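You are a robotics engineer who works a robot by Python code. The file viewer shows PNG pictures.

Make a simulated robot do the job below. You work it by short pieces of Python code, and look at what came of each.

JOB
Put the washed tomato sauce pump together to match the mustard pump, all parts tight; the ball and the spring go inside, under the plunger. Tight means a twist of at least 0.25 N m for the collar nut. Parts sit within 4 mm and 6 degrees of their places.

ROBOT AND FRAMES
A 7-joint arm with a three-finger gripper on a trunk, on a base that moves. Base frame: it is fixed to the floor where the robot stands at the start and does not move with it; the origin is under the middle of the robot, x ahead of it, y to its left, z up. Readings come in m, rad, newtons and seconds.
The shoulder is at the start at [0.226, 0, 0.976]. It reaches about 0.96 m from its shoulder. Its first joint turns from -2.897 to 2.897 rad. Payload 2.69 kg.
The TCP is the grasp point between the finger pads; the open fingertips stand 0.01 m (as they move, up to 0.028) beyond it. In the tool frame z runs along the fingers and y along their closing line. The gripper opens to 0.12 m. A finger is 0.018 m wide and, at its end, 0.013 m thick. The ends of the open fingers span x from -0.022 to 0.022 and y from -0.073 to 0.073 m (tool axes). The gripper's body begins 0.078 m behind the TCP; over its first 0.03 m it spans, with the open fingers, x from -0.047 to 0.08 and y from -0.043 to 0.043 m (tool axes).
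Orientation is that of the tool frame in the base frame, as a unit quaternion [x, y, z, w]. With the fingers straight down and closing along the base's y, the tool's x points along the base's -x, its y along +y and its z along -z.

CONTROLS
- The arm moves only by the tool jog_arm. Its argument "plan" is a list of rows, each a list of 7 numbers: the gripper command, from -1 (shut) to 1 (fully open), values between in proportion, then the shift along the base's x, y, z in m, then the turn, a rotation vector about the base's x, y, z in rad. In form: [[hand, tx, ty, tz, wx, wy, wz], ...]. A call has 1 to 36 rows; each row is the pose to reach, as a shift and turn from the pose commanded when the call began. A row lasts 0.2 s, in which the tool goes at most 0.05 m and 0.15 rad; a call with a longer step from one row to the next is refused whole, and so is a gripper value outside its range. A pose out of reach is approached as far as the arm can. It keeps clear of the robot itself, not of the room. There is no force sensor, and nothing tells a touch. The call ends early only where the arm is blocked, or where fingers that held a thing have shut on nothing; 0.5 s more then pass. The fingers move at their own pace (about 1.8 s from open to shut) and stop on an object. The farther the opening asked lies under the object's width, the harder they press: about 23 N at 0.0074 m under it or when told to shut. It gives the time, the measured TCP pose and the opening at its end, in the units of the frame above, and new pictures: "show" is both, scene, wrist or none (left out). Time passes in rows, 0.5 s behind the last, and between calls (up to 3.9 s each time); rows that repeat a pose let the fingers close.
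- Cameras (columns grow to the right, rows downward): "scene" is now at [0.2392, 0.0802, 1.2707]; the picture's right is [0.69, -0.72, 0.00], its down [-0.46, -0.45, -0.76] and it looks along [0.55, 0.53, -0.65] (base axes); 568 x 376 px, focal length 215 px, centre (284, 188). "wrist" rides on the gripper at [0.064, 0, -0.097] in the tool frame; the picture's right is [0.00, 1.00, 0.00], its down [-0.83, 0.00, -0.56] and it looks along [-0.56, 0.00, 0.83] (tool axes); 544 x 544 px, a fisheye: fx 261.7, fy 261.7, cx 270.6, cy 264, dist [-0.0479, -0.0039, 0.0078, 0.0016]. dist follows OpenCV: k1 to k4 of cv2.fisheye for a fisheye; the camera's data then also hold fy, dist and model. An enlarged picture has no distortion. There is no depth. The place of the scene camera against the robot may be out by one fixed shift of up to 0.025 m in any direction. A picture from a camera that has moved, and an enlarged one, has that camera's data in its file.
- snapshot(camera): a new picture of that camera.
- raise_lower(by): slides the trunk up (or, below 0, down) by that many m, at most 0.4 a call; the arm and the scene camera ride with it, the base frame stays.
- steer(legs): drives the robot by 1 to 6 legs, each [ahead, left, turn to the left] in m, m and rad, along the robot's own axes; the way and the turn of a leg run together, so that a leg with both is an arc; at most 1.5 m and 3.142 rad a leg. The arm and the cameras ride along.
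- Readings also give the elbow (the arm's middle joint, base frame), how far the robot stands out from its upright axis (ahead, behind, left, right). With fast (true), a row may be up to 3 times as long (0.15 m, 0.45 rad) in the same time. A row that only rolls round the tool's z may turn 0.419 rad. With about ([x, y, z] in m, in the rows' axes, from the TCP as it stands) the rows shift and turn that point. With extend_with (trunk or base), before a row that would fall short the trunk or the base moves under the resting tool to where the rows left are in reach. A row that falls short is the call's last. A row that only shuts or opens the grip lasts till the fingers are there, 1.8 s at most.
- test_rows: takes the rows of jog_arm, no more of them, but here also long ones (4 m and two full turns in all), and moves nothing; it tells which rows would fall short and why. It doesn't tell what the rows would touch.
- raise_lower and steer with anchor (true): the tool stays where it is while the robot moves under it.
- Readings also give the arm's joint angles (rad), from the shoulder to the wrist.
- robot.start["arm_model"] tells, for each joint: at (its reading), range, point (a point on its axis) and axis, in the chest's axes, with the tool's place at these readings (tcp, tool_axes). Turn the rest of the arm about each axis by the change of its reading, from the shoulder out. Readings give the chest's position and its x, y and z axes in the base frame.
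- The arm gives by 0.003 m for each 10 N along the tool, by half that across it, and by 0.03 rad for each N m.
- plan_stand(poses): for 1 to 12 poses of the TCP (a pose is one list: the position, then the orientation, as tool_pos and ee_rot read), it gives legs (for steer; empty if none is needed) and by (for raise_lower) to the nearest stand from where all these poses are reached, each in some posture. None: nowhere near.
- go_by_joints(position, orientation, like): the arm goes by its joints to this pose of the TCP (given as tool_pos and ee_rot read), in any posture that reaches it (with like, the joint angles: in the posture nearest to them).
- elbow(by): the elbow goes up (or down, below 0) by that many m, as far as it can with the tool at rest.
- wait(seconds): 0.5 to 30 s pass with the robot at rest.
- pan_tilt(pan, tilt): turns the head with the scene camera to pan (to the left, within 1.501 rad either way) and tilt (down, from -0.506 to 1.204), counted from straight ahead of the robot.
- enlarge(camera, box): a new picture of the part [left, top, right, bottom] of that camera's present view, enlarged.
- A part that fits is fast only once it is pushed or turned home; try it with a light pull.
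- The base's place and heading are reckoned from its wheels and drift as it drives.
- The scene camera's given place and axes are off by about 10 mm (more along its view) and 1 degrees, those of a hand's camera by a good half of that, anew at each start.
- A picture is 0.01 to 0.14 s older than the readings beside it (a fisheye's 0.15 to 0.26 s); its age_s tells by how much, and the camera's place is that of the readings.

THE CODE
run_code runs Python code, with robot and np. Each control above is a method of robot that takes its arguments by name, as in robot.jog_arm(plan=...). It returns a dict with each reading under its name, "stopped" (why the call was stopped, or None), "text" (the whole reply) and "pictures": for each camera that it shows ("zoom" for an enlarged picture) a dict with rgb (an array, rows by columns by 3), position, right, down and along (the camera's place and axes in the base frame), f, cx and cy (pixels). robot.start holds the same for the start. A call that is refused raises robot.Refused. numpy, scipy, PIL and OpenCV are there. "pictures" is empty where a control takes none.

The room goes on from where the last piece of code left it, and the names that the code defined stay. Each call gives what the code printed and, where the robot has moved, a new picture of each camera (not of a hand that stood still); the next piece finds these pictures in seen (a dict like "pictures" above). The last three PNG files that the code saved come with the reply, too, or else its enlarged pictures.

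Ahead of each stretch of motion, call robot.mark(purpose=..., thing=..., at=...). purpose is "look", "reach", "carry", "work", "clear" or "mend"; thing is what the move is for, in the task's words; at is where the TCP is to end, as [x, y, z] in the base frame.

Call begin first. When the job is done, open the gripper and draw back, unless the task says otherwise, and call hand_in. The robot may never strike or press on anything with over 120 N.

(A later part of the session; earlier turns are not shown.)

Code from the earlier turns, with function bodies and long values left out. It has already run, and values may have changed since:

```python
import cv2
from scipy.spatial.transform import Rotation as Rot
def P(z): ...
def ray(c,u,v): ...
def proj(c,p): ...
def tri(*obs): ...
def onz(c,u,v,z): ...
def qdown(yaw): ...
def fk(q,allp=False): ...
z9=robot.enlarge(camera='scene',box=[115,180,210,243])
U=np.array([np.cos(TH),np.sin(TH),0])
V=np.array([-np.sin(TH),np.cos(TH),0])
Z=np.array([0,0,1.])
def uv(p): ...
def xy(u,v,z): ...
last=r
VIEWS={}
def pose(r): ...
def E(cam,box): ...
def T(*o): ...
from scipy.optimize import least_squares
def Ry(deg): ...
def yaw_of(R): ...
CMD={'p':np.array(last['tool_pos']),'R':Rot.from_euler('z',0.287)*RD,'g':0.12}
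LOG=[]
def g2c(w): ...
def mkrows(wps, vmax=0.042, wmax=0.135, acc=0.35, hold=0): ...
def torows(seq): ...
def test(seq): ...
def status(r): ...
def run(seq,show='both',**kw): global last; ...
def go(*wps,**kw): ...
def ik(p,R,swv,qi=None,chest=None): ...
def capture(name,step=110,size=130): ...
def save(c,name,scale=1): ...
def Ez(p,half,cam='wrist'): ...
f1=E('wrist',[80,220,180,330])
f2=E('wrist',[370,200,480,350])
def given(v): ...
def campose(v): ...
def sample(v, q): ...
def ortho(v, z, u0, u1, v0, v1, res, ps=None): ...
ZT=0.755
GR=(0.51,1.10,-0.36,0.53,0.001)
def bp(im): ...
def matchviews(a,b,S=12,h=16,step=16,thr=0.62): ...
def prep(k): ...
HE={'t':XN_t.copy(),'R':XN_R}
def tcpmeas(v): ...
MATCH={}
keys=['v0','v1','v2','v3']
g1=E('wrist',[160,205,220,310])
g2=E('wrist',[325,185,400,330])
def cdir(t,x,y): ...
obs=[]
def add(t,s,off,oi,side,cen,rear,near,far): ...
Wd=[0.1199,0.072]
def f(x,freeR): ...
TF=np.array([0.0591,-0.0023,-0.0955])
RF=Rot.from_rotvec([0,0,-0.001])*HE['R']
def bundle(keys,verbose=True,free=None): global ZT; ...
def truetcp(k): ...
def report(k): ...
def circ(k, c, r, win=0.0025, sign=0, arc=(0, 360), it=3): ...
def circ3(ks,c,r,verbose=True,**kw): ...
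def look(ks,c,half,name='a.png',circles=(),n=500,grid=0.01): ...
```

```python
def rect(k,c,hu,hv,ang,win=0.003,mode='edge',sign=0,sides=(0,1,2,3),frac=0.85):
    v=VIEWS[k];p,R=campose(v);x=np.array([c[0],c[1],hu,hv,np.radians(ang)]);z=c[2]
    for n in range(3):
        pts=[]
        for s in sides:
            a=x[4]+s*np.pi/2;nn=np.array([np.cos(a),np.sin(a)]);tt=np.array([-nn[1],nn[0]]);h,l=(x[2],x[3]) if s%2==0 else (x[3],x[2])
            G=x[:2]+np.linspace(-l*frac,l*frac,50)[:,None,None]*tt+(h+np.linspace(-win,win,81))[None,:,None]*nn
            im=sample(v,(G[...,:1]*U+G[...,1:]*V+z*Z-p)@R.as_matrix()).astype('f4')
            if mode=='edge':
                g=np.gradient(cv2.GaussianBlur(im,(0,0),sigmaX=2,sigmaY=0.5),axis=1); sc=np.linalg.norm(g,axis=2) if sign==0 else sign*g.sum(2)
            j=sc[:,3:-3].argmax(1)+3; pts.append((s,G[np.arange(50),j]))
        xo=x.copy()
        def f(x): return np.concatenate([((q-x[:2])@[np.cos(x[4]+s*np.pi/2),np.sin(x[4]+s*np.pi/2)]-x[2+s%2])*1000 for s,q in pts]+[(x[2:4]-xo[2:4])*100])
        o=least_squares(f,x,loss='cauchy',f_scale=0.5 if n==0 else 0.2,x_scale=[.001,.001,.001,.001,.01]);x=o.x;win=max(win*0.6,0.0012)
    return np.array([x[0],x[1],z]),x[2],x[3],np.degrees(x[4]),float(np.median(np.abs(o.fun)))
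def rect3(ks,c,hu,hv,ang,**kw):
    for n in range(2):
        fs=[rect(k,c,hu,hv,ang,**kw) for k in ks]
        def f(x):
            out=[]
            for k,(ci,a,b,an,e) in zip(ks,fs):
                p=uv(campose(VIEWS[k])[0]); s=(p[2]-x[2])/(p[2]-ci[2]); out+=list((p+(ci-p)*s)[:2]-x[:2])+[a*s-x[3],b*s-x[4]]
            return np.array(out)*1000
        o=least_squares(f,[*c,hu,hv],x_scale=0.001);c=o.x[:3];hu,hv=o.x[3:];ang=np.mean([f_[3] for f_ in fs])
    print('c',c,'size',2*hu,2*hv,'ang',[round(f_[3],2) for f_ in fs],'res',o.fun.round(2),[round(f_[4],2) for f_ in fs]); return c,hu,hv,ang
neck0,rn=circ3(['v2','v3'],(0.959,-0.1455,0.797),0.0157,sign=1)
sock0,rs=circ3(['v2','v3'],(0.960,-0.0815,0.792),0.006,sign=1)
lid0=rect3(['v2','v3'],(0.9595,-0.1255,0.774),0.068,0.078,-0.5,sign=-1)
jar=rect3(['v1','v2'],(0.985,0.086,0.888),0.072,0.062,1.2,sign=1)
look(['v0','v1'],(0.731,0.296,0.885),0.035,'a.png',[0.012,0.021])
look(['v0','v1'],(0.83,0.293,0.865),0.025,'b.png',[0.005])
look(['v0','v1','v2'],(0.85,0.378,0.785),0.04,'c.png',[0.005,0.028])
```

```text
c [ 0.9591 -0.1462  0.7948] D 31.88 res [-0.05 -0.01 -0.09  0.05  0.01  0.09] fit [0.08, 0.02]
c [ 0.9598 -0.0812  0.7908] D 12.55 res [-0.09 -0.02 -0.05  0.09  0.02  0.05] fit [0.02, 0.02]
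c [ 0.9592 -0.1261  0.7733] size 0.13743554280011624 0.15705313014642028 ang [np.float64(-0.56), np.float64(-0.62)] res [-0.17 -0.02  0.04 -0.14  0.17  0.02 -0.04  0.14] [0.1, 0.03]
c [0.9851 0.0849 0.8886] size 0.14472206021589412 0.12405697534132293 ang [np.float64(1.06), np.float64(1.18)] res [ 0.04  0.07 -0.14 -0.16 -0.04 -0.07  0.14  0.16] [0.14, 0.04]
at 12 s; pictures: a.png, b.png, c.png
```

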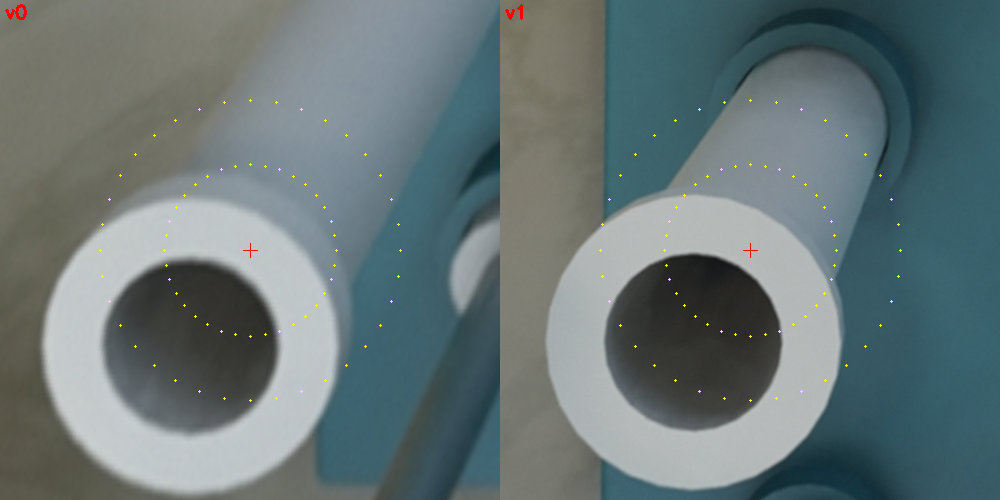

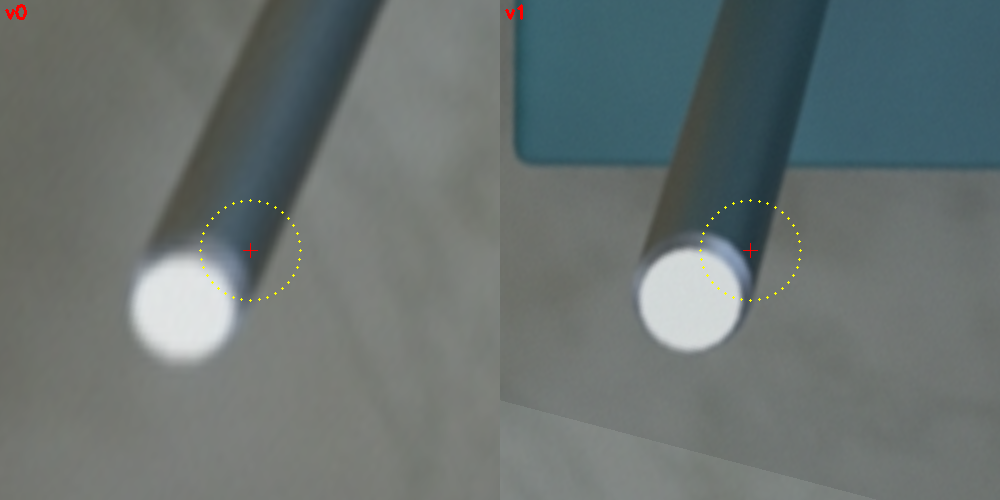

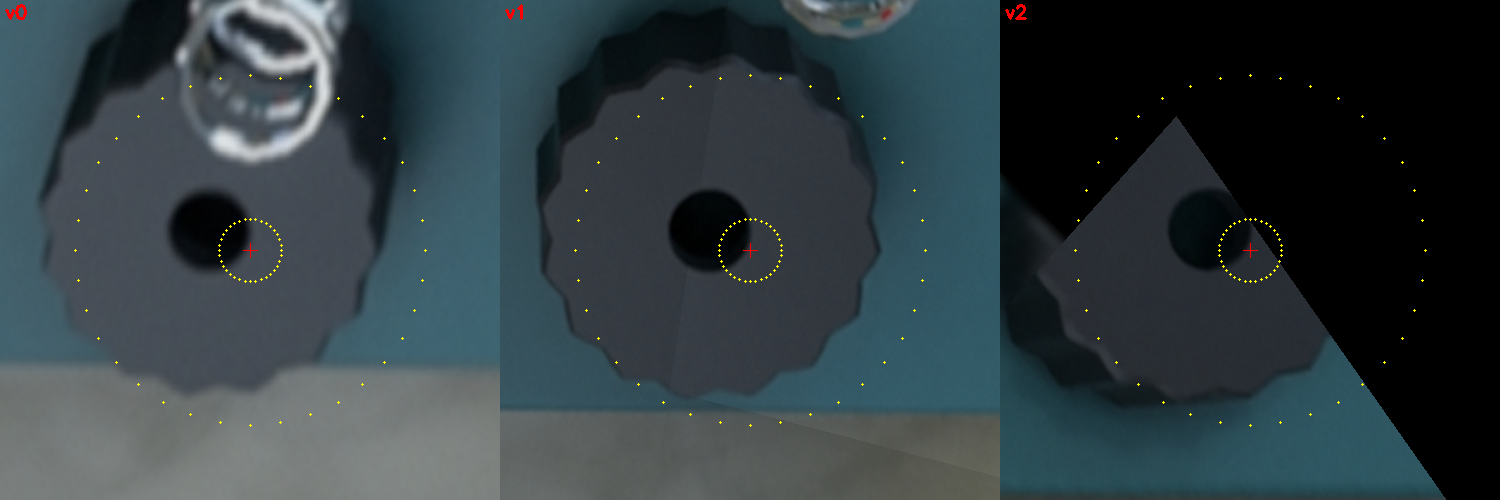

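```python
def ztip(w): return 0.028-0.057+np.sqrt(0.057**2-(w/2-0.0184)**2)
def offs(k):
    p,R=truetcp(k); v=VIEWS[k]; return p-v['cp'],R*v['cR'].inv()
def comp(k,p,R):
    dp,dR=offs(k); return p-dp,dR.inv()*R
def reg(name,refs=None):
    v=VIEWS[name]; tp,tR=tcpmeas(v); v['pose']=(tp+tR.apply(HE['t']),tR*HE['R'])
    refs=refs or [k for k in keys if k!=name]
    for S in (7,3):
        prep(name)
        for k in refs: MATCH[(k,name)]=matchviews(k,name,S=S)
        out=bundle(refs+[name],verbose=False,free=[name])
    print([o[0:1]+o[2:] for o in out if o[1]==name]); report(name)
    p,R=truetcp(name); print('   true-meas mm',(uv(p-tp)*1000).round(2),(uv((R*tR.inv()).as_rotvec())*1000).round(1))
def mark(purpose,thing,p): robot.mark(purpose=purpose,thing=thing,at=[round(float(x),4) for x in p])
p,R=comp('v3',xy(neck0[0]-0.0002,neck0[1],0.7733+0.028+0.0015),Ry(-90.6))
mark('reach','lid',p)
seq=mkrows([(p+Z*0.03,R,0.066),(p,R,0.062)])+[(p,R,0.0)]
r=run(seq)
v=capture('v4'); reg('v4')
```

```text
t 14.6 stopped None tcp [ 0.9588 -0.1485  0.8036] err mm [-0.718   0.4713 -0.973 ] roterr [-0.0029  0.0017 -0.0004] yaw -90.5 grip 0.0401
  q [1.052, 1.588, -1.583, 1.316, -1.557, 1.566, -1.312] elbow [ 0.6022 -0.2009  1.0407] chest [0.295  0.0983 1.0355]
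[('v0', 39, 0.18), ('v1', 22, 0.21), ('v2', 64, 0.22), ('v3', 139, 0.19)]
v4 true tcp [ 0.9578 -0.148   0.8043] yaw -90.64 true-cmd mm [-1.77  0.98 -0.25] rot mrad [-1.9  0.5 -2.6]
   true-meas mm [-0.67  0.25  0.26] [ 0.6 -1.  -2.6]
at 15 s; pictures: scene, wrist, 163_zoom.png, 164_zoom.png, 165_zoom.png
```

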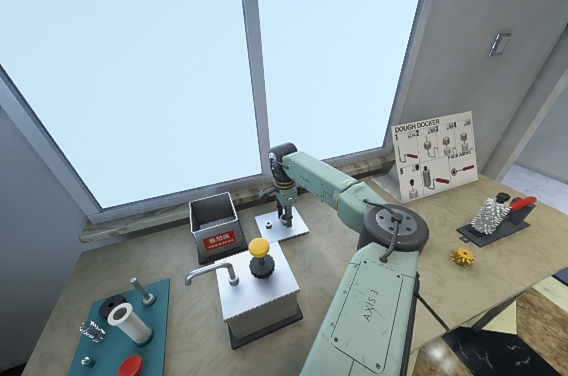

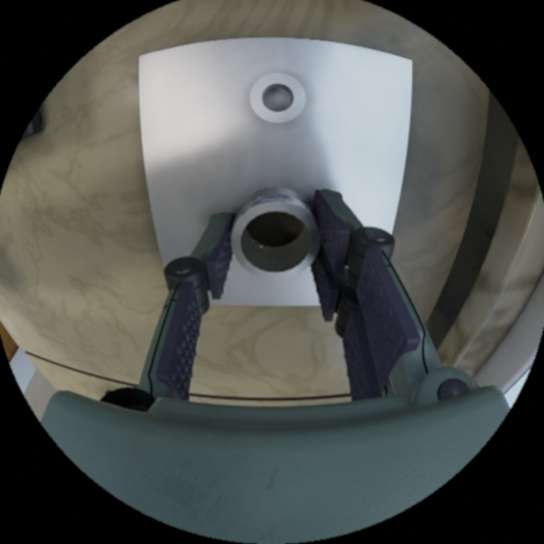

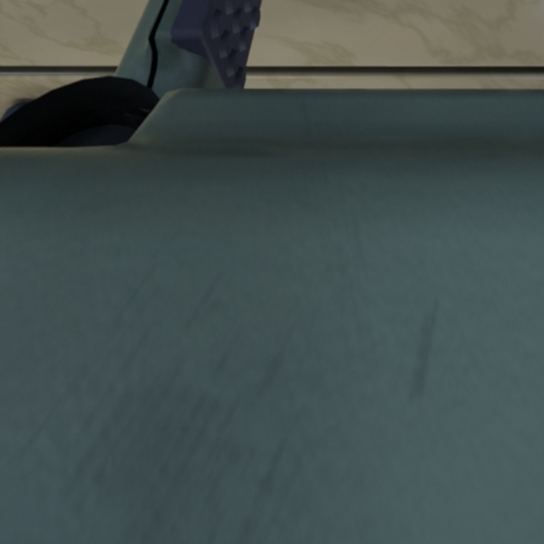

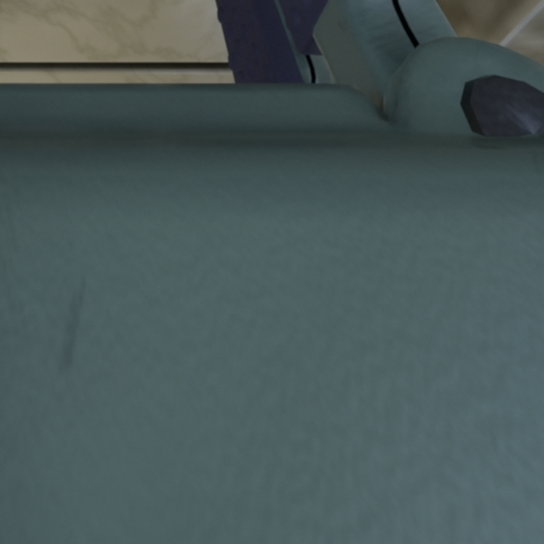

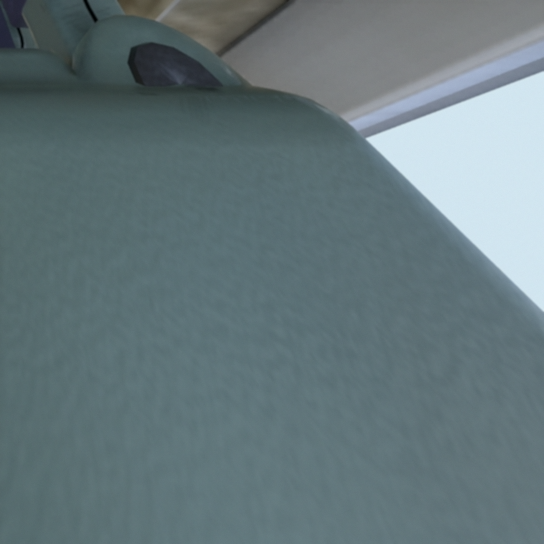

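```python
def capture(name):
    tiles=[]
    for y in (5,100,195,290):
        for x in (40,130,220,310,400):
            if y==5 and x in (40,400): continue
            try: tiles.append(E('wrist',[x,y,x+105,y+110]))
            except robot.Refused as e: print(x,y,e)
    w=robot.snapshot(camera='wrist')['pictures']['wrist']
    VIEWS[name]=dict(tiles=tiles,extra=[],w=w,cp=CMD['p'].copy(),cR=CMD['R'],tp=pose(last)[0],tR=pose(last)[1],g=last['grip_width'])
    return VIEWS[name]
def zoomat(k,pts,half=45):
    v=VIEWS[k];p,R=campose(v);M=R.as_matrix();w=dict(v['w'],position=p,right=M[:,0],down=M[:,1],along=M[:,2])
    for X in pts:
        x,y=proj(w,xy(*X))[0]
        try: v['extra'].append(E('wrist',[max(0,x-half),max(0,y-half),min(544,x+half),min(544,y+half)]))
        except robot.Refused as e: print('no zoom',x,y)
    return v['extra'][-1]
print(rect('v4',lid0[0],*lid0[1:],sign=-1))
print(circ('v4',neck0,rn,sign=1),circ('v4',sock0,rs,sign=1))
a=np.radians(1.15); JD=np.array([np.cos(a),np.sin(a),0]); NECK=jar[0]+0.020*JD
mark('carry','lid',xy(NECK[0],NECK[1],0.922))
p0=CMD['p']
seq=mkrows([(p0+Z*0.08,None,None),(p0+Z*0.155+V*0.02,Ry(-80),None),(xy(0.995,0.03,0.968),Ry(-10),None),(xy(NECK[0]+0.002,NECK[1]-0.001,0.948),Ry(1.15),None)])
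print(len(seq),test(seq)); r=run(seq)
v=capture('v5'); reg('v5')
save(Ez(xy(0.985,0.085,0.89),36,'scene'),'a.png')
```

```text
(array([ 0.9585, -0.1263,  0.7733]), np.float64(0.06881284360597976), np.float64(0.07878532156697143), np.float64(-0.7629770867054732), 0.03943974802427669)
(array([ 0.9582, -0.1468,  0.7948]), np.float64(0.016110431940722442), 0.02144665619925601) (array([ 0.9591, -0.0814,  0.7908]), np.float64(0.006343416902591513), 0.017022857702368548)
17 every row is in reach
!!!! t: 16.4
tool_pos: [0.9517, 0.186, 0.964]
ee_rot: [0.415, 0.91, 0.001, 0.001]
grip_width: 0.0128
joint angles: [0.974, 1.792, -1.421, 1.26, -1.403, 1.777, -1.679]
elbow: [0.6423, 0.0148, 1.1169]
joints allow a turn about the tool's z of: [4.712, -1.222]
trunk travel left (down, up): [-0.611, 0.002]
robot x, y, heading: [0.1326, 0.1444, 0.288]
stands out: [0.845, 0.306, 0.306, 0.336]
chest position: [0.2527, 0.1812, 1.0355]
chest axes: [[0.9591, 0.2831, 0.0001], [-0.2831, 0.9591, -0.0001], [-0.0001, 0.0001, 1.0]]
head pan, tilt: [-0.353, 0.618]
stopped in row 7: the held thing left the tool; the commanded pose is now the measured one
t 16.4 stopped stopped in row 7: the held thing left the tool; the commanded pose is now the measured one tcp [ 0.9642 -0.1036  0.964 ] err mm [ -42.9835 -187.8689   16.    ] roterr [ 0.0018 -0.0024 -1.1758] yaw -66.2 grip 0.0128
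  q [0.974, 1.792, -1.421, 1.26, -1.403, 1.777, -1.679] elbow [ 0.618  -0.1757  1.1169] chest [0.295  0.0984 1.0355]
[('v0', 114, 0.22), ('v1', 97, 0.24), ('v2', 104, 0.21), ('v3', 211, 0.23)]
v5 true tcp [ 0.9617 -0.105   0.9632] yaw -67.26 true-cmd mm [ -45.41 -189.34   15.16] rot mrad [    0.7    -3.7 -1193.9]
   true-meas mm [-1.81 -1.81 -1.06] [ -1.6  -0.8 -16.6]
at 16 s; pictures: scene, wrist, a.png
```

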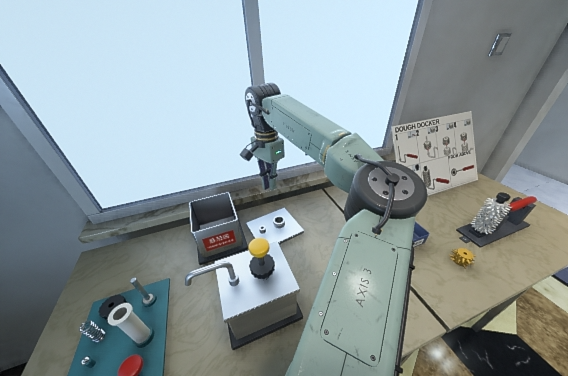

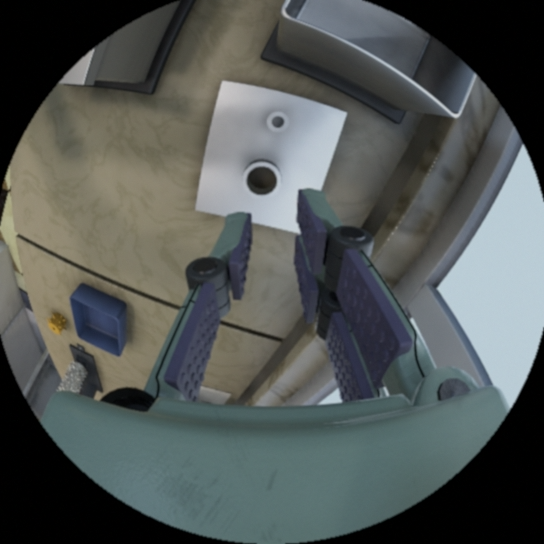

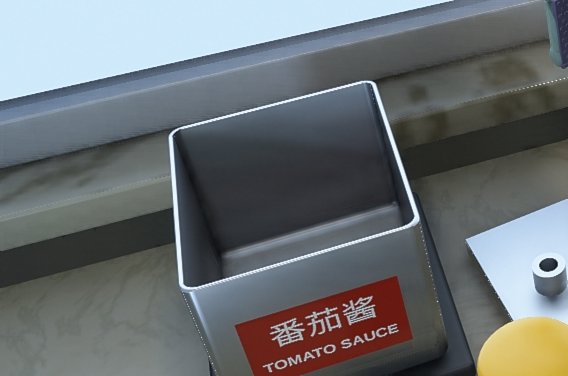

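```python
CMD['p'],CMD['R']=pose(last); CMD['g']=0.0
def toolview(k,center=(0,0,0.015),fov=0.35,n=900):
    # pinhole view toward a tool-frame point
    d=np.array(center)-HE['t']; d/=np.linalg.norm(d); rt=np.array([0,1.,0]); rt-=d*(rt@d); rt/=np.linalg.norm(rt); dn=np.cross(d,rt)
    f=n/2/fov; xs=(np.arange(n)+0.5-n/2)/f
    D=d+xs[None,:,None]*rt+xs[:,None,None]*dn
    im=sample(VIEWS[k],D@HE['R'].as_matrix())
    return dict(rgb=im,position=HE['t'],right=rt,down=dn,along=d,f=f,cx=n/2,cy=n/2)
def bright(im,g=0.6): return (255*(im/255.)**g).astype('u1')
def drawpads(c,w):
    im=bright(c['rgb']).copy(); zt=ztip(w)
    for side,cen in ((-1,0),(1,0.013),(1,-0.013)):
        X=[[cen+0.0088,side*w/2,zt],[cen-0.0088,side*w/2,zt],[cen-0.0088,side*(w/2+0.0018),zt-0.046],[cen+0.0088,side*(w/2+0.0018),zt-0.046]]
        for x,y in proj(c,np.array(X)): cv2.circle(im,(int(x),int(y)),3,(255,255,0),-1)
    return im
tv=toolview('v4',fov=0.42,n=1000); save(drawpads(tv,0.0401),'a.png')
look(['v2'],(0.96,-0.135,0.785),0.04,'b.png',n=800)
save(P(z9)['rgb'][100:220,230:370],'c.png',6)
```

```text
at 16 s; pictures: a.png, b.png, c.png
```

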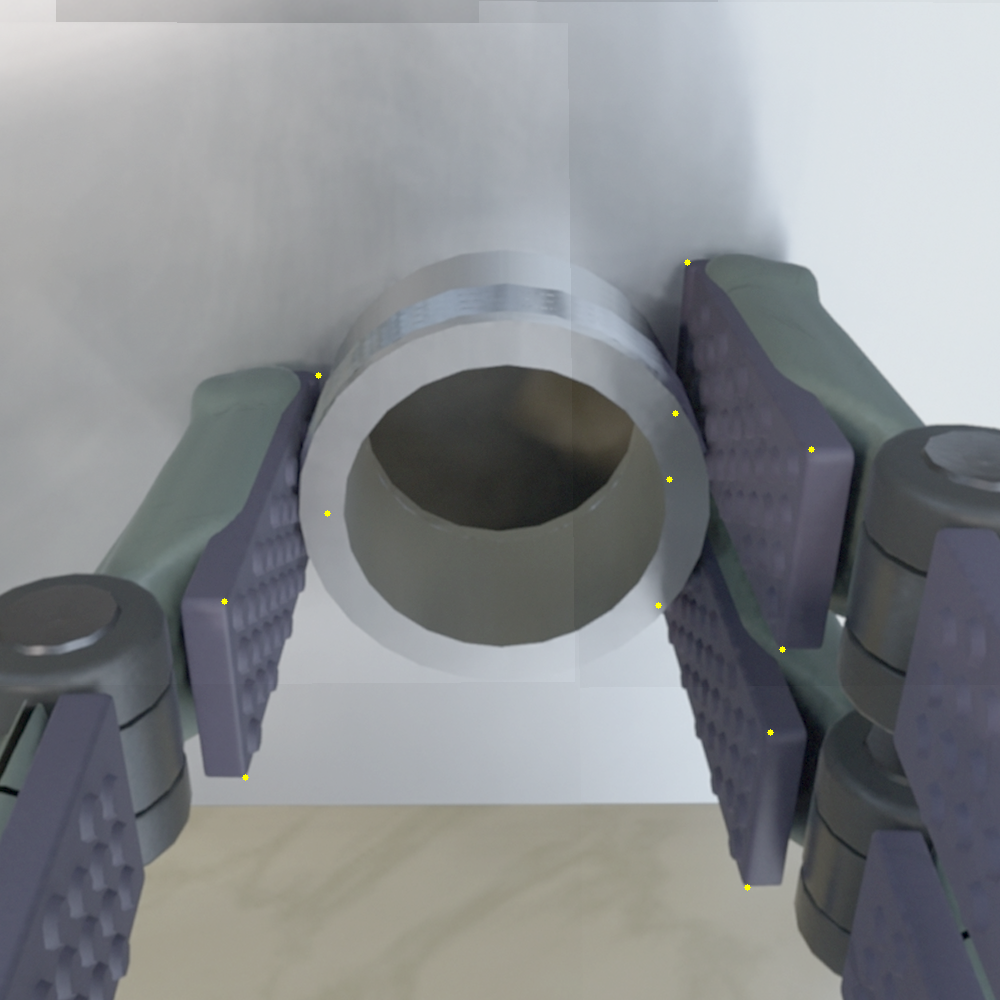

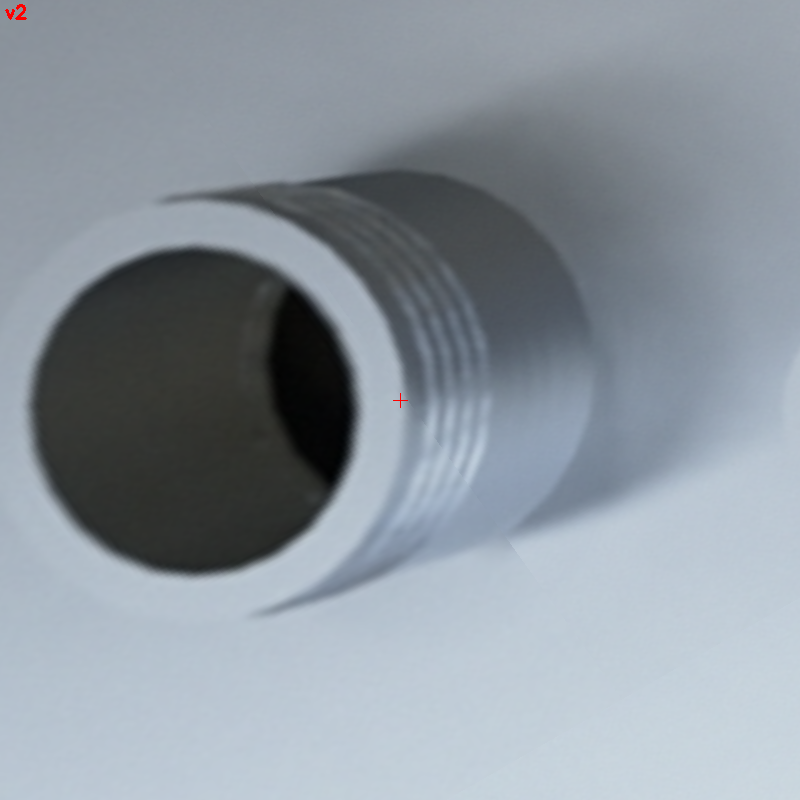

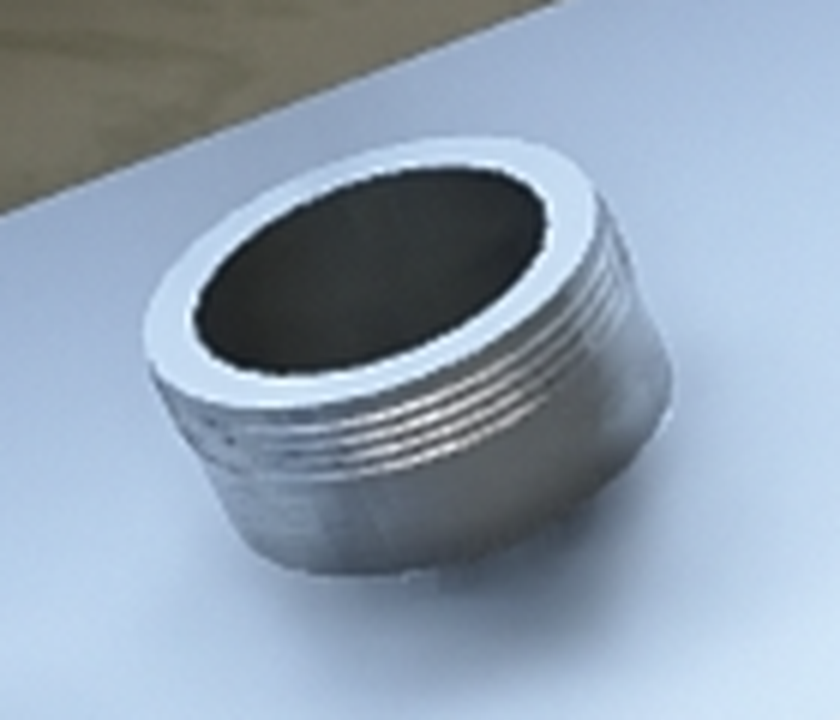

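```python
for p,R,g in seq[:9]: print(uv(p),round(yaw_of(R),1),g)
print(VIEWS['v5']['w']['age_s'],seen['wrist']['age_s'],seen['scene']['age_s'])
look(['v5'],(0.96,-0.11,0.7733),0.13,'a.png',n=800)
tv=toolview('v5',fov=0.42,n=800); save(drawpads(tv,0.03),'b.png')
save(Ez(xy(0.97,-0.12,0.78),32,'scene'),'c.png')
```

```text
[ 0.9596 -0.149   0.8186] -90.5 0.0
[ 0.9596 -0.149   0.8467] -90.5 0.0
[ 0.9596 -0.1489  0.8869] -90.2 0.0
[ 0.9592 -0.143   0.9265] -85.8 0.0
[ 0.9596 -0.129   0.9596] -80.0 0.0
[ 0.9613 -0.1168  0.9616] -72.6 0.0
[ 0.9637 -0.1042  0.9633] -65.2 0.0
[ 0.9665 -0.0908  0.9647] -57.8 0.0
[ 0.9697 -0.0764  0.9658] -50.4 0.0
0.224 0.224 0.02
at 16 s; pictures: a.png, b.png, c.png
```

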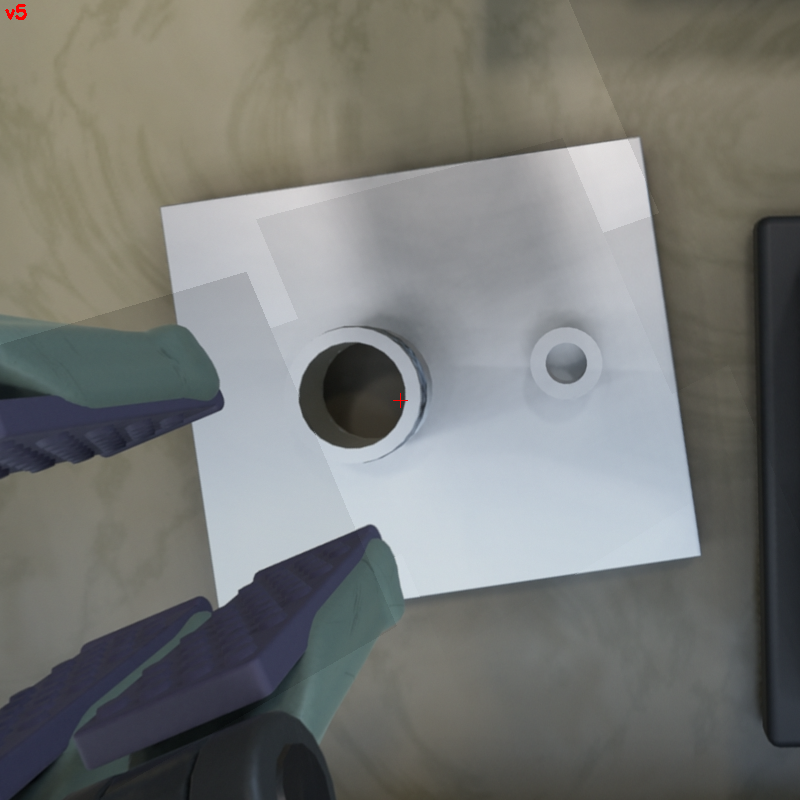

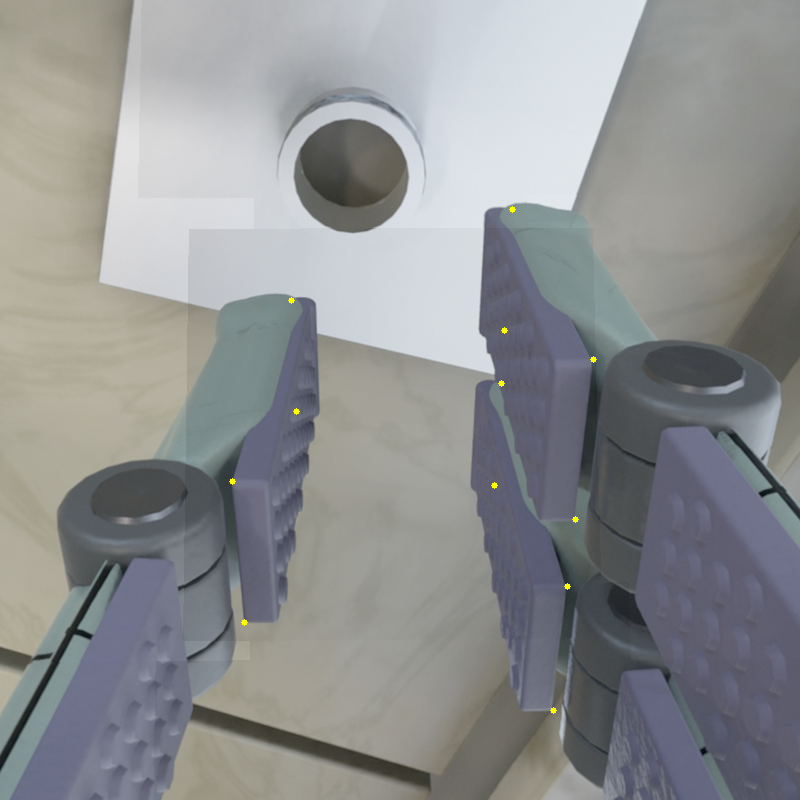

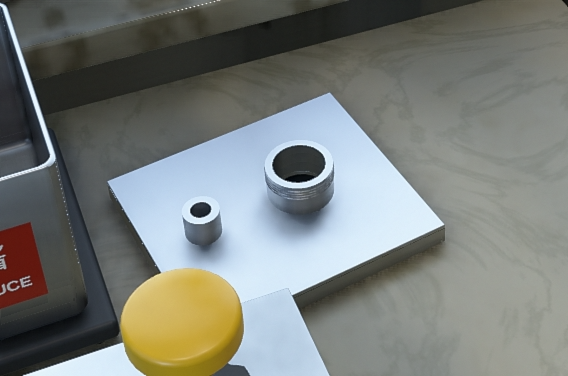

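```python
n1,_,e1=circ('v5',(0.9555,-0.1215,0.7948),rn,sign=1,win=0.005,it=4); s1_,_,e2=circ('v5',(0.947,-0.056,0.7908),0.011,win=0.002); 
l1=rect('v5',(0.9535,-0.1,0.7733),0.0687,0.0785,8.3,sign=-1); print(n1,e1,s1_,_,e2,l1)
s1_,_,e2=circ('v5',s1_,rs,sign=1,win=0.002); print(s1_,_,e2)
la=l1[3]+90; LD=np.array([np.cos(np.radians(la)),np.sin(np.radians(la)),0])
gc=n1+0.028*LD; print(gc,la)
pg=xy(gc[0],gc[1],0.7945); Rg=Ry(la-270)
mark('mend','lid',pg)
seq=mkrows([(xy(0.957,-0.102,0.915),Ry(-130),0.085),(pg+Z*0.035,Rg,0.119)])
print(len(seq),test(seq)); r=run(seq)
v=capture('v6'); reg('v6')
print(rect('v6',*l1[:4],sign=-1),circ('v6',n1,rn,sign=1),circ('v6',s1_,rs,sign=1))
look(['v6'],(gc[0],gc[1],0.79),0.1,'a.png',n=600)
```

```text
[ 0.9567 -0.1201  0.7948] 0.02332803942218381 [ 0.9472 -0.0558  0.7908] 0.010989108694410823 0.02039954574912812 (array([ 0.9538, -0.1002,  0.7733]), np.float64(0.068704005703214), np.float64(0.07875160992979476), np.float64(8.338702575955045), 0.05501661984499279)
[ 0.9472 -0.0558  0.7908] 0.006288759013172547 0.016027934559228237
[ 0.9526 -0.0924  0.7948] 98.33870257595504
16 every row is in reach
t 20.0 stopped None tcp [ 0.9517 -0.0928  0.8265] err mm [-0.9474 -0.3949 -3.    ] roterr [ 0.0003  0.004  -0.0017] yaw -171.8 grip 0.1189
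  q [1.031, 1.688, -1.632, 1.433, -1.443, 1.531, 0.237] elbow [ 0.6048 -0.1946  1.0758] chest [0.2952 0.0984 1.0355]
[]
v6 true tcp [ 0.9513 -0.093   0.8272] yaw -171.77 true-cmd mm [-1.34 -0.58 -2.26] rot mrad [ 0.2  4.1 -1.9]
   true-meas mm [ 0. -0.  0.] [-0. -0. -0.]
(array([ 0.953 , -0.0991,  0.7733]), np.float64(0.06993214119850996), np.float64(0.07630012116300951), np.float64(7.070935254806711), 0.03149254719170269) (array([ 0.9586, -0.1179,  0.7948]), np.float64(0.015489977832774037), 0.021717749856297805) (array([ 0.9465, -0.0551,  0.7908]), np.float64(0.006451296657536827), 0.31063550284291974)
at 20 s; pictures: scene, wrist, a.png
```

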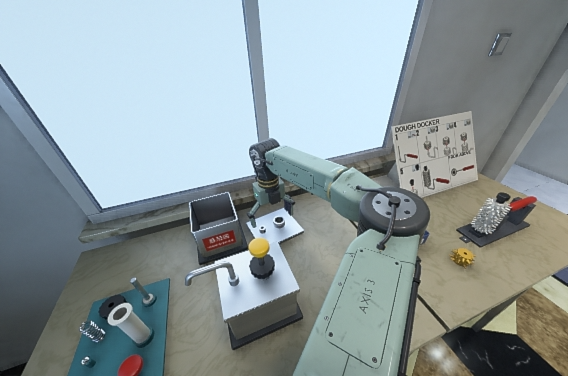

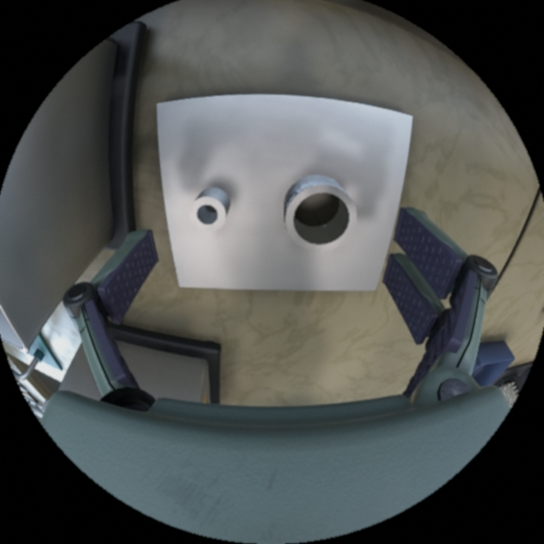

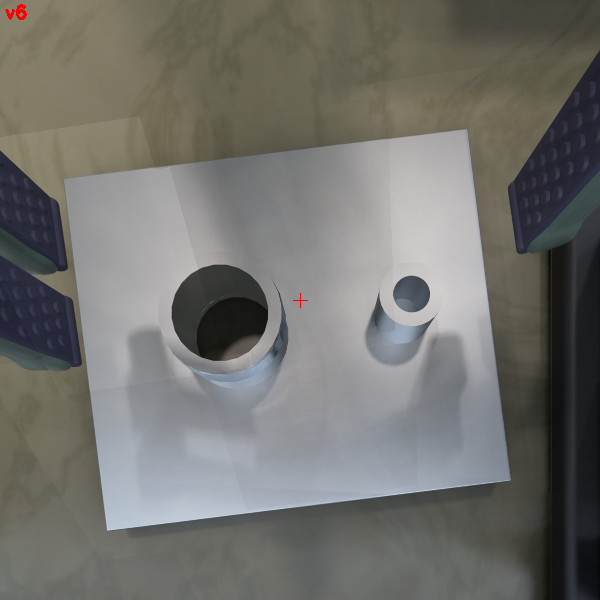

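```python
def reg(name,refs=None,Ss=(12,4,2)):
    v=VIEWS[name]; tp,tR=tcpmeas(v); v['pose']=(tp+tR.apply(HE['t']),tR*HE['R'])
    refs=refs or [k for k in keys if k!=name]
    for S in Ss:
        prep(name)
        for k in refs: MATCH[(k,name)]=matchviews(k,name,S=S)
        ms=[(k,MATCH[(k,name)]) for k in refs if len(MATCH[(k,name)])>=3]
        if not ms: print('no matches'); return
        Xs=[];ds=[]
        for k,m in ms:
            p,R=campose(VIEWS[k]); d=R.apply(m[:,:3]); Xs.append(p+d*((ZT-p[2])/d[:,2:])); ds.append(m[:,3:])
        Xs=np.vstack(Xs);ds=np.vstack(ds);p0_,R0_=v['pose']
        def f(x):
            p=p0_+x[:3]; d=(Rot.from_rotvec(x[3:])*R0_).apply(ds); return ((p+d*((ZT-p[2])/d[:,2:]))-Xs)[:,:2].ravel()*1000
        o=least_squares(f,np.zeros(6),loss='soft_l1',f_scale=0.5,x_scale=0.001)
        o=least_squares(f,o.x,loss='cauchy',f_scale=0.3,x_scale=0.001)
        v['pose']=(p0_+o.x[:3],Rot.from_rotvec(o.x[3:])*R0_)
    p,R=truetcp(name); report(name)
    print('   n',len(Xs),'med %.2f'%np.median(np.abs(o.fun)),'true-meas mm',(uv(p-tp)*1000).round(2),(uv((R*tR.inv()).as_rotvec())*1000).round(1))
reg('v6')
v=capture('v6b'); reg('v6b')
print(given(VIEWS['v6'])[0],given(VIEWS['v6b'])[0])
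print(rect('v6b',*l1[:4],sign=-1),circ('v6b',n1,rn,sign=1),circ('v6b',s1_,rs,sign=1))
look(['v6','v6b'],(gc[0],gc[1],0.79),0.1,'a.png',n=500)
print(robot.snapshot(camera='wrist')['text'])
```

```text
v6 true tcp [ 0.9496 -0.0939  0.8268] yaw -170.35 true-cmd mm [-3.04 -1.47 -2.68] rot mrad [ 2.9 22.6 22.8]
   n 4 med 0.05 true-meas mm [-1.71 -0.89 -0.42] [ 2.8 18.4 24.7]
v6b true tcp [ 0.9505 -0.0984  0.8296] yaw -171.27 true-cmd mm [-2.11 -6.06  0.1 ] rot mrad [10.1 14.6  6.8]
   n 5 med 0.09 true-meas mm [-0.78 -5.48  2.37] [10.  10.5  8.7]
[0.9938 0.2192 0.9224] [0.9938 0.2192 0.9224]
(array([ 0.9535, -0.1005,  0.7733]), np.float64(0.06779810764758855), np.float64(0.08034836582158635), np.float64(7.775865664344494), 0.13153253019708433) (array([ 0.9581, -0.1202,  0.7948]), np.float64(0.017944033425535248), 0.3656650668644075) (array([ 0.949 , -0.0548,  0.7908]), np.float64(0.0056138580189737065), 0.24959799787812548)
taken
at 20 s; pictures: a.png
```

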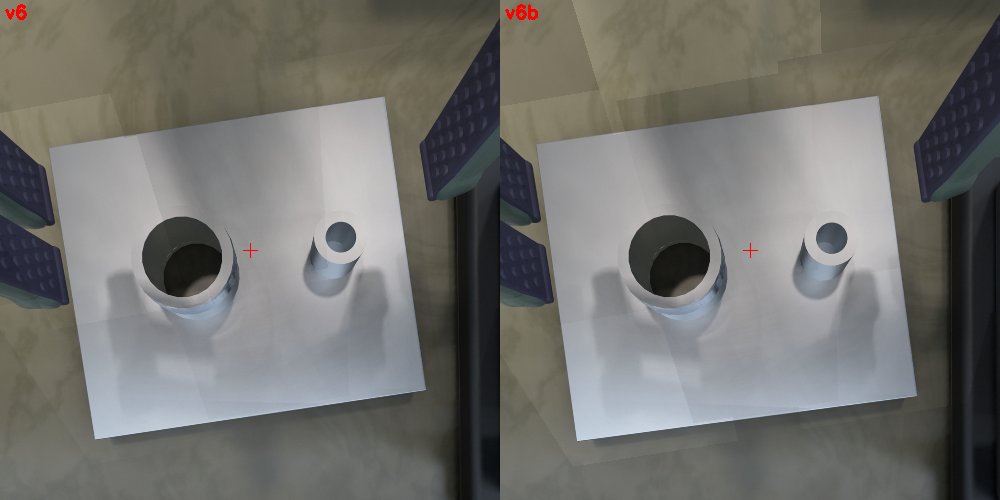

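```python
v=VIEWS['v6']; tp,tR=tcpmeas(v); v['pose']=(tp+tR.apply(HE['t']),tR*HE['R']); prep('v6')
im=ortho(v,ZT,*GR); A,ok=v['bp']; B,ok3=VIEWS['v3']['bp']
save(np.vstack([np.hstack([im[:,:450],np.dstack([ok[:,:450]*255]*3).astype('u1')]),np.dstack([np.hstack([A[:,:450],B[:,:450]])/0.06*255+128]*3).clip(0,255).astype('u1')]),'a.png')
# lid corners from first look
res=0.2/600; px=[(64,179),(467,129),(510,480),(107,530)]
Xs=[xy(gc[0]-0.1+y*res,gc[1]-0.1+x*res,0.79) for x,y in px]
p,R=v['pose']
for zz in (0.7733,0.769): print([uv(p+(X-p)*(zz-p[2])/(X[2]-p[2])) for X in Xs])
a=np.radians(l1[3]); e1=np.array([np.cos(a),np.sin(a),0]); e2=np.array([-np.sin(a),np.cos(a),0])
print([l1[0]+s*l1[1]*e1+t*l1[2]*e2 for s,t in ((-1,-1),(-1,1),(1,1),(1,-1))])
```

```text
[array([ 0.9   , -0.1823,  0.7733]), array([ 0.8812, -0.031 ,  0.7733]), array([ 1.013 , -0.0149,  0.7733]), array([ 1.0318, -0.1661,  0.7733])]
[array([ 0.8968, -0.1851,  0.769 ]), array([ 0.8775, -0.0295,  0.769 ]), array([ 1.0131, -0.0129,  0.769 ]), array([ 1.0324, -0.1685,  0.769 ])]
[array([ 0.8972, -0.1881,  0.7733]), array([ 0.8744, -0.0322,  0.7733]), array([ 1.0104, -0.0123,  0.7733]), array([ 1.0332, -0.1681,  0.7733])]
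at 20 s; pictures: a.png
```

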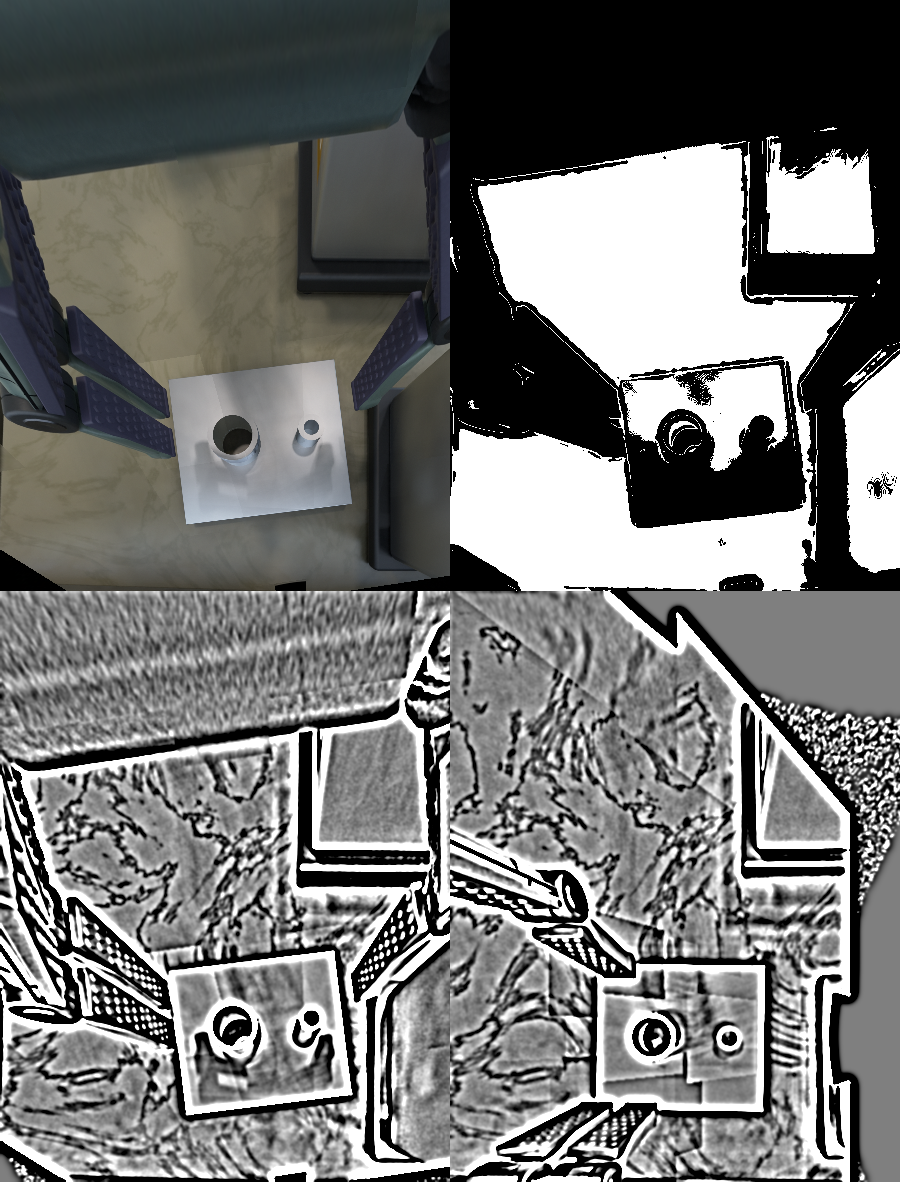

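```python
reg('v6',Ss=(28,6,2))
print(rect('v6',*l1[:4],sign=-1),circ('v6',n1,rn,sign=1),circ('v6',s1_,rs,sign=1))
for p,R,g in seq[-4:]: print(uv(p),round(yaw_of(R),1),g)
print({k:v['w']['age_s'] for k,v in VIEWS.items()},[t['age_s'] for t in VIEWS['v6']['tiles']][:5])
print([l['r']['t'] for l in LOG])
save(Ez(xy(0.96,-0.1,0.81),40,'scene'),'a.png')
```

```text
v6 true tcp [ 0.9493 -0.0948  0.8273] yaw -170.54 true-cmd mm [-3.37 -2.38 -2.23] rot mrad [ 3.5 20.2 19.5]
   n 3 med 0.00 true-meas mm [-2.03 -1.8   0.04] [ 3.4 16.1 21.4]
(array([ 0.9532, -0.1001,  0.7733]), np.float64(0.06689101527319603), np.float64(0.07621290192755625), np.float64(8.413936485438436), 0.09571156263693537) (array([ 0.9567, -0.1194,  0.7948]), np.float64(0.015512746459997031), 0.039595528452537714) (array([ 0.9473, -0.0572,  0.7908]), np.float64(0.0061116724519415), 0.019461572169245274)
[ 0.9541 -0.0971  0.8673] -156.3 0.10648885649211459
[ 0.9534 -0.0949  0.8493] -163.8 0.1125918533252294
[ 0.9529 -0.0932  0.8362] -169.0 0.11686395110840982
[ 0.9526 -0.0924  0.8295] -171.7 0.119
{'v0': 0.195, 'v1': 0.195, 'v2': 0.211, 'v3': 0.194, 'v4': 0.194, 'v5': 0.224, 'v6': 0.223, 'v6b': 0.223} [0.223, 0.223, 0.223, 0.223, 0.223]
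[7.1, 9.6, 12.2, 14.6, 16.4, 20.0]
at 20 s; pictures: a.png
```

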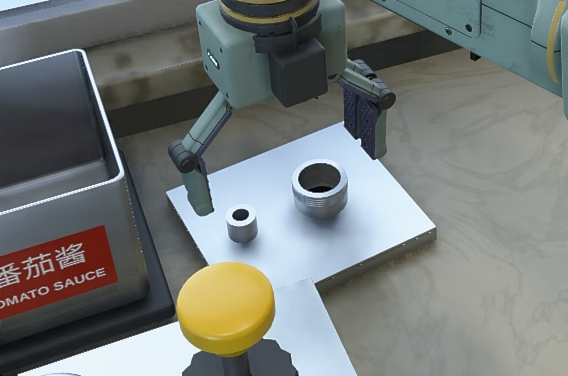

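```python
v=VIEWS['v6']; tp,tR=tcpmeas(v); v['pose']=(tp+tR.apply(HE['t']),tR*HE['R']); prep('v6')
print(keys,ZT,GR)
for k in keys: print(k,[len(matchviews(k,'v6',S=S)) for S in (7,12,20,28)])
A=VIEWS['v3']['bp'][0];B=v['bp'][0];h=16;S=25
for i,j in [(210,130),(270,230),(270,130),(230,200),(500,80),(560,230)]:
    c=cv2.matchTemplate(B[i-h-S:i+h+S+1,j-h-S:j+h+S+1],A[i-h:i+h+1,j-h:j+h+1],cv2.TM_CCOEFF_NORMED)
    print(i,j,c.max(),np.array(np.unravel_index(c.argmax(),c.shape))-S,VIEWS['v3']['bp'][1][i-h:i+h+1,j-h:j+h+1].mean(),v['bp'][1][i-h:i+h+1,j-h:j+h+1].mean())
save(np.dstack([np.hstack([A[150:350,50:300],B[150:350,50:300]])/0.06*255+128]*3).clip(0,255).astype('u1'),'a.png',2)
```

```text
['v0', 'v1', 'v2', 'v3'] 0.7591301497868043 (0.51, 1.1, -0.36, 0.53, 0.001)
v0 [18, 30, 27, 26]
v1 [1, 1, 0, 1]
v2 [47, 58, 59, 43]
v3 [27, 112, 124, 121]
210 130 0.87508047 [ 9 11] 1.0 1.0
270 230 0.94013727 [9 7] 1.0 1.0
270 130 0.83878475 [7 9] 0.8549127640036731 1.0
230 200 0.93404365 [10  8] 1.0 1.0
500 80 0.91086835 [1 6] 1.0 1.0
560 230 0.6862328 [3 1] 1.0 1.0
at 20 s; pictures: a.png
```

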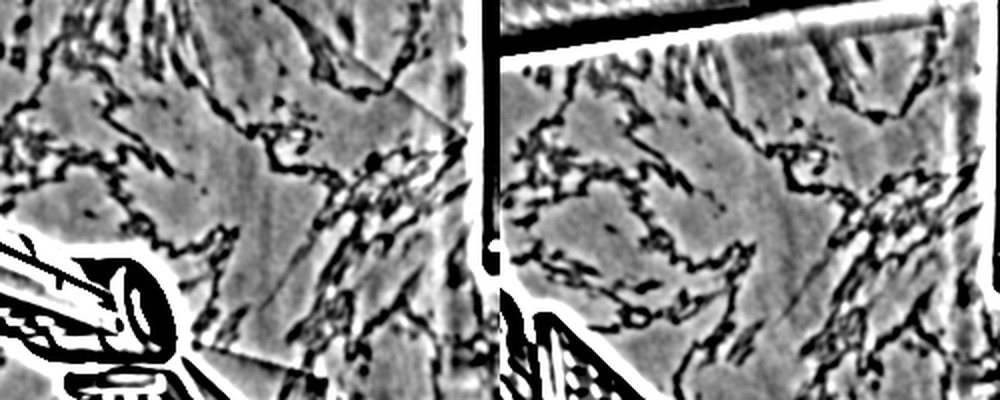

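```python
def irls(f,x0,scales=(5,2,1,0.5,0.3,0.3),eps=1e-6):
    x=np.array(x0,float)
    for s in scales:
        for _ in range(3):
            r=f(x); J=np.stack([(f(x+eps*e)-r)/eps for e in np.eye(len(x))],1); w=1/np.sqrt(1+(r/s)**2)
            x=x-np.linalg.lstsq(J*w[:,None],r*w,rcond=None)[0]
    return x,f(x)
def reg(name,refs=None,Ss=(16,3)):
    v=VIEWS[name]; tp,tR=tcpmeas(v); v['pose']=(tp+tR.apply(HE['t']),tR*HE['R'])
    refs=refs or [k for k in keys if k!=name]
    for S in Ss:
        prep(name)
        for k in refs: MATCH[(k,name)]=matchviews(k,name,S=S)
        ms=[(k,MATCH[(k,name)]) for k in refs if len(MATCH[(k,name)])>=3]
        if not ms: print('no matches'); return
        Xs=[];ds=[]
        for k,m in ms:
            p,R=campose(VIEWS[k]); d=R.apply(m[:,:3]); Xs.append(p+d*((ZT-p[2])/d[:,2:])); ds.append(m[:,3:])
        Xs=np.vstack(Xs);ds=np.vstack(ds);p0_,R0_=v['pose']
        def f(x):
            p=p0_+x[:3]; d=(Rot.from_rotvec(x[3:])*R0_).apply(ds); return ((p+d*((ZT-p[2])/d[:,2:]))-Xs)[:,:2].ravel()*1000
        x,res=irls(f,np.zeros(6))
        v['pose']=(p0_+x[:3],Rot.from_rotvec(x[3:])*R0_)
        if DBG: print(S,len(Xs),x,np.median(np.abs(res)))
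    p,R=truetcp(name); report(name)
    print('   n',len(Xs),'med %.2f'%np.median(np.abs(res)),'true-meas mm',(uv(p-tp)*1000).round(2),(uv((R*tR.inv()).as_rotvec())*1000).round(1))
DBG=True
reg('v6')
print(rect('v6',*l1[:4],sign=-1),circ('v6',n1,rn,sign=1),circ('v6',s1_,rs,sign=1))
```

```text
16 214 [-0.0006  0.0001  0.0044 -0.0011  0.0032  0.0222] 0.19492020336939198
3 134 [ 0.0007 -0.0005 -0.0003  0.0005  0.0019 -0.0017] 0.1110550668187299
v6 true tcp [ 0.951  -0.0944  0.8316] yaw -170.59 true-cmd mm [-1.62 -2.01  2.06] rot mrad [ 1.1  9.1 18.6]
   n 134 med 0.11 true-meas mm [-0.28 -1.43  4.33] [ 0.9  5.  20.5]
(array([ 0.9543, -0.1004,  0.7733]), np.float64(0.06856398854858231), np.float64(0.07849730320653327), np.float64(8.268429242590923), 0.03202023094094758) (array([ 0.957 , -0.1204,  0.7948]), np.float64(0.01602272131667001), 0.02308062689538974) (array([ 0.9476, -0.0561,  0.7908]), np.float64(0.006288195795406137), 0.018648067324122854)
at 20 s; pictures: none, as the robot has not moved
```

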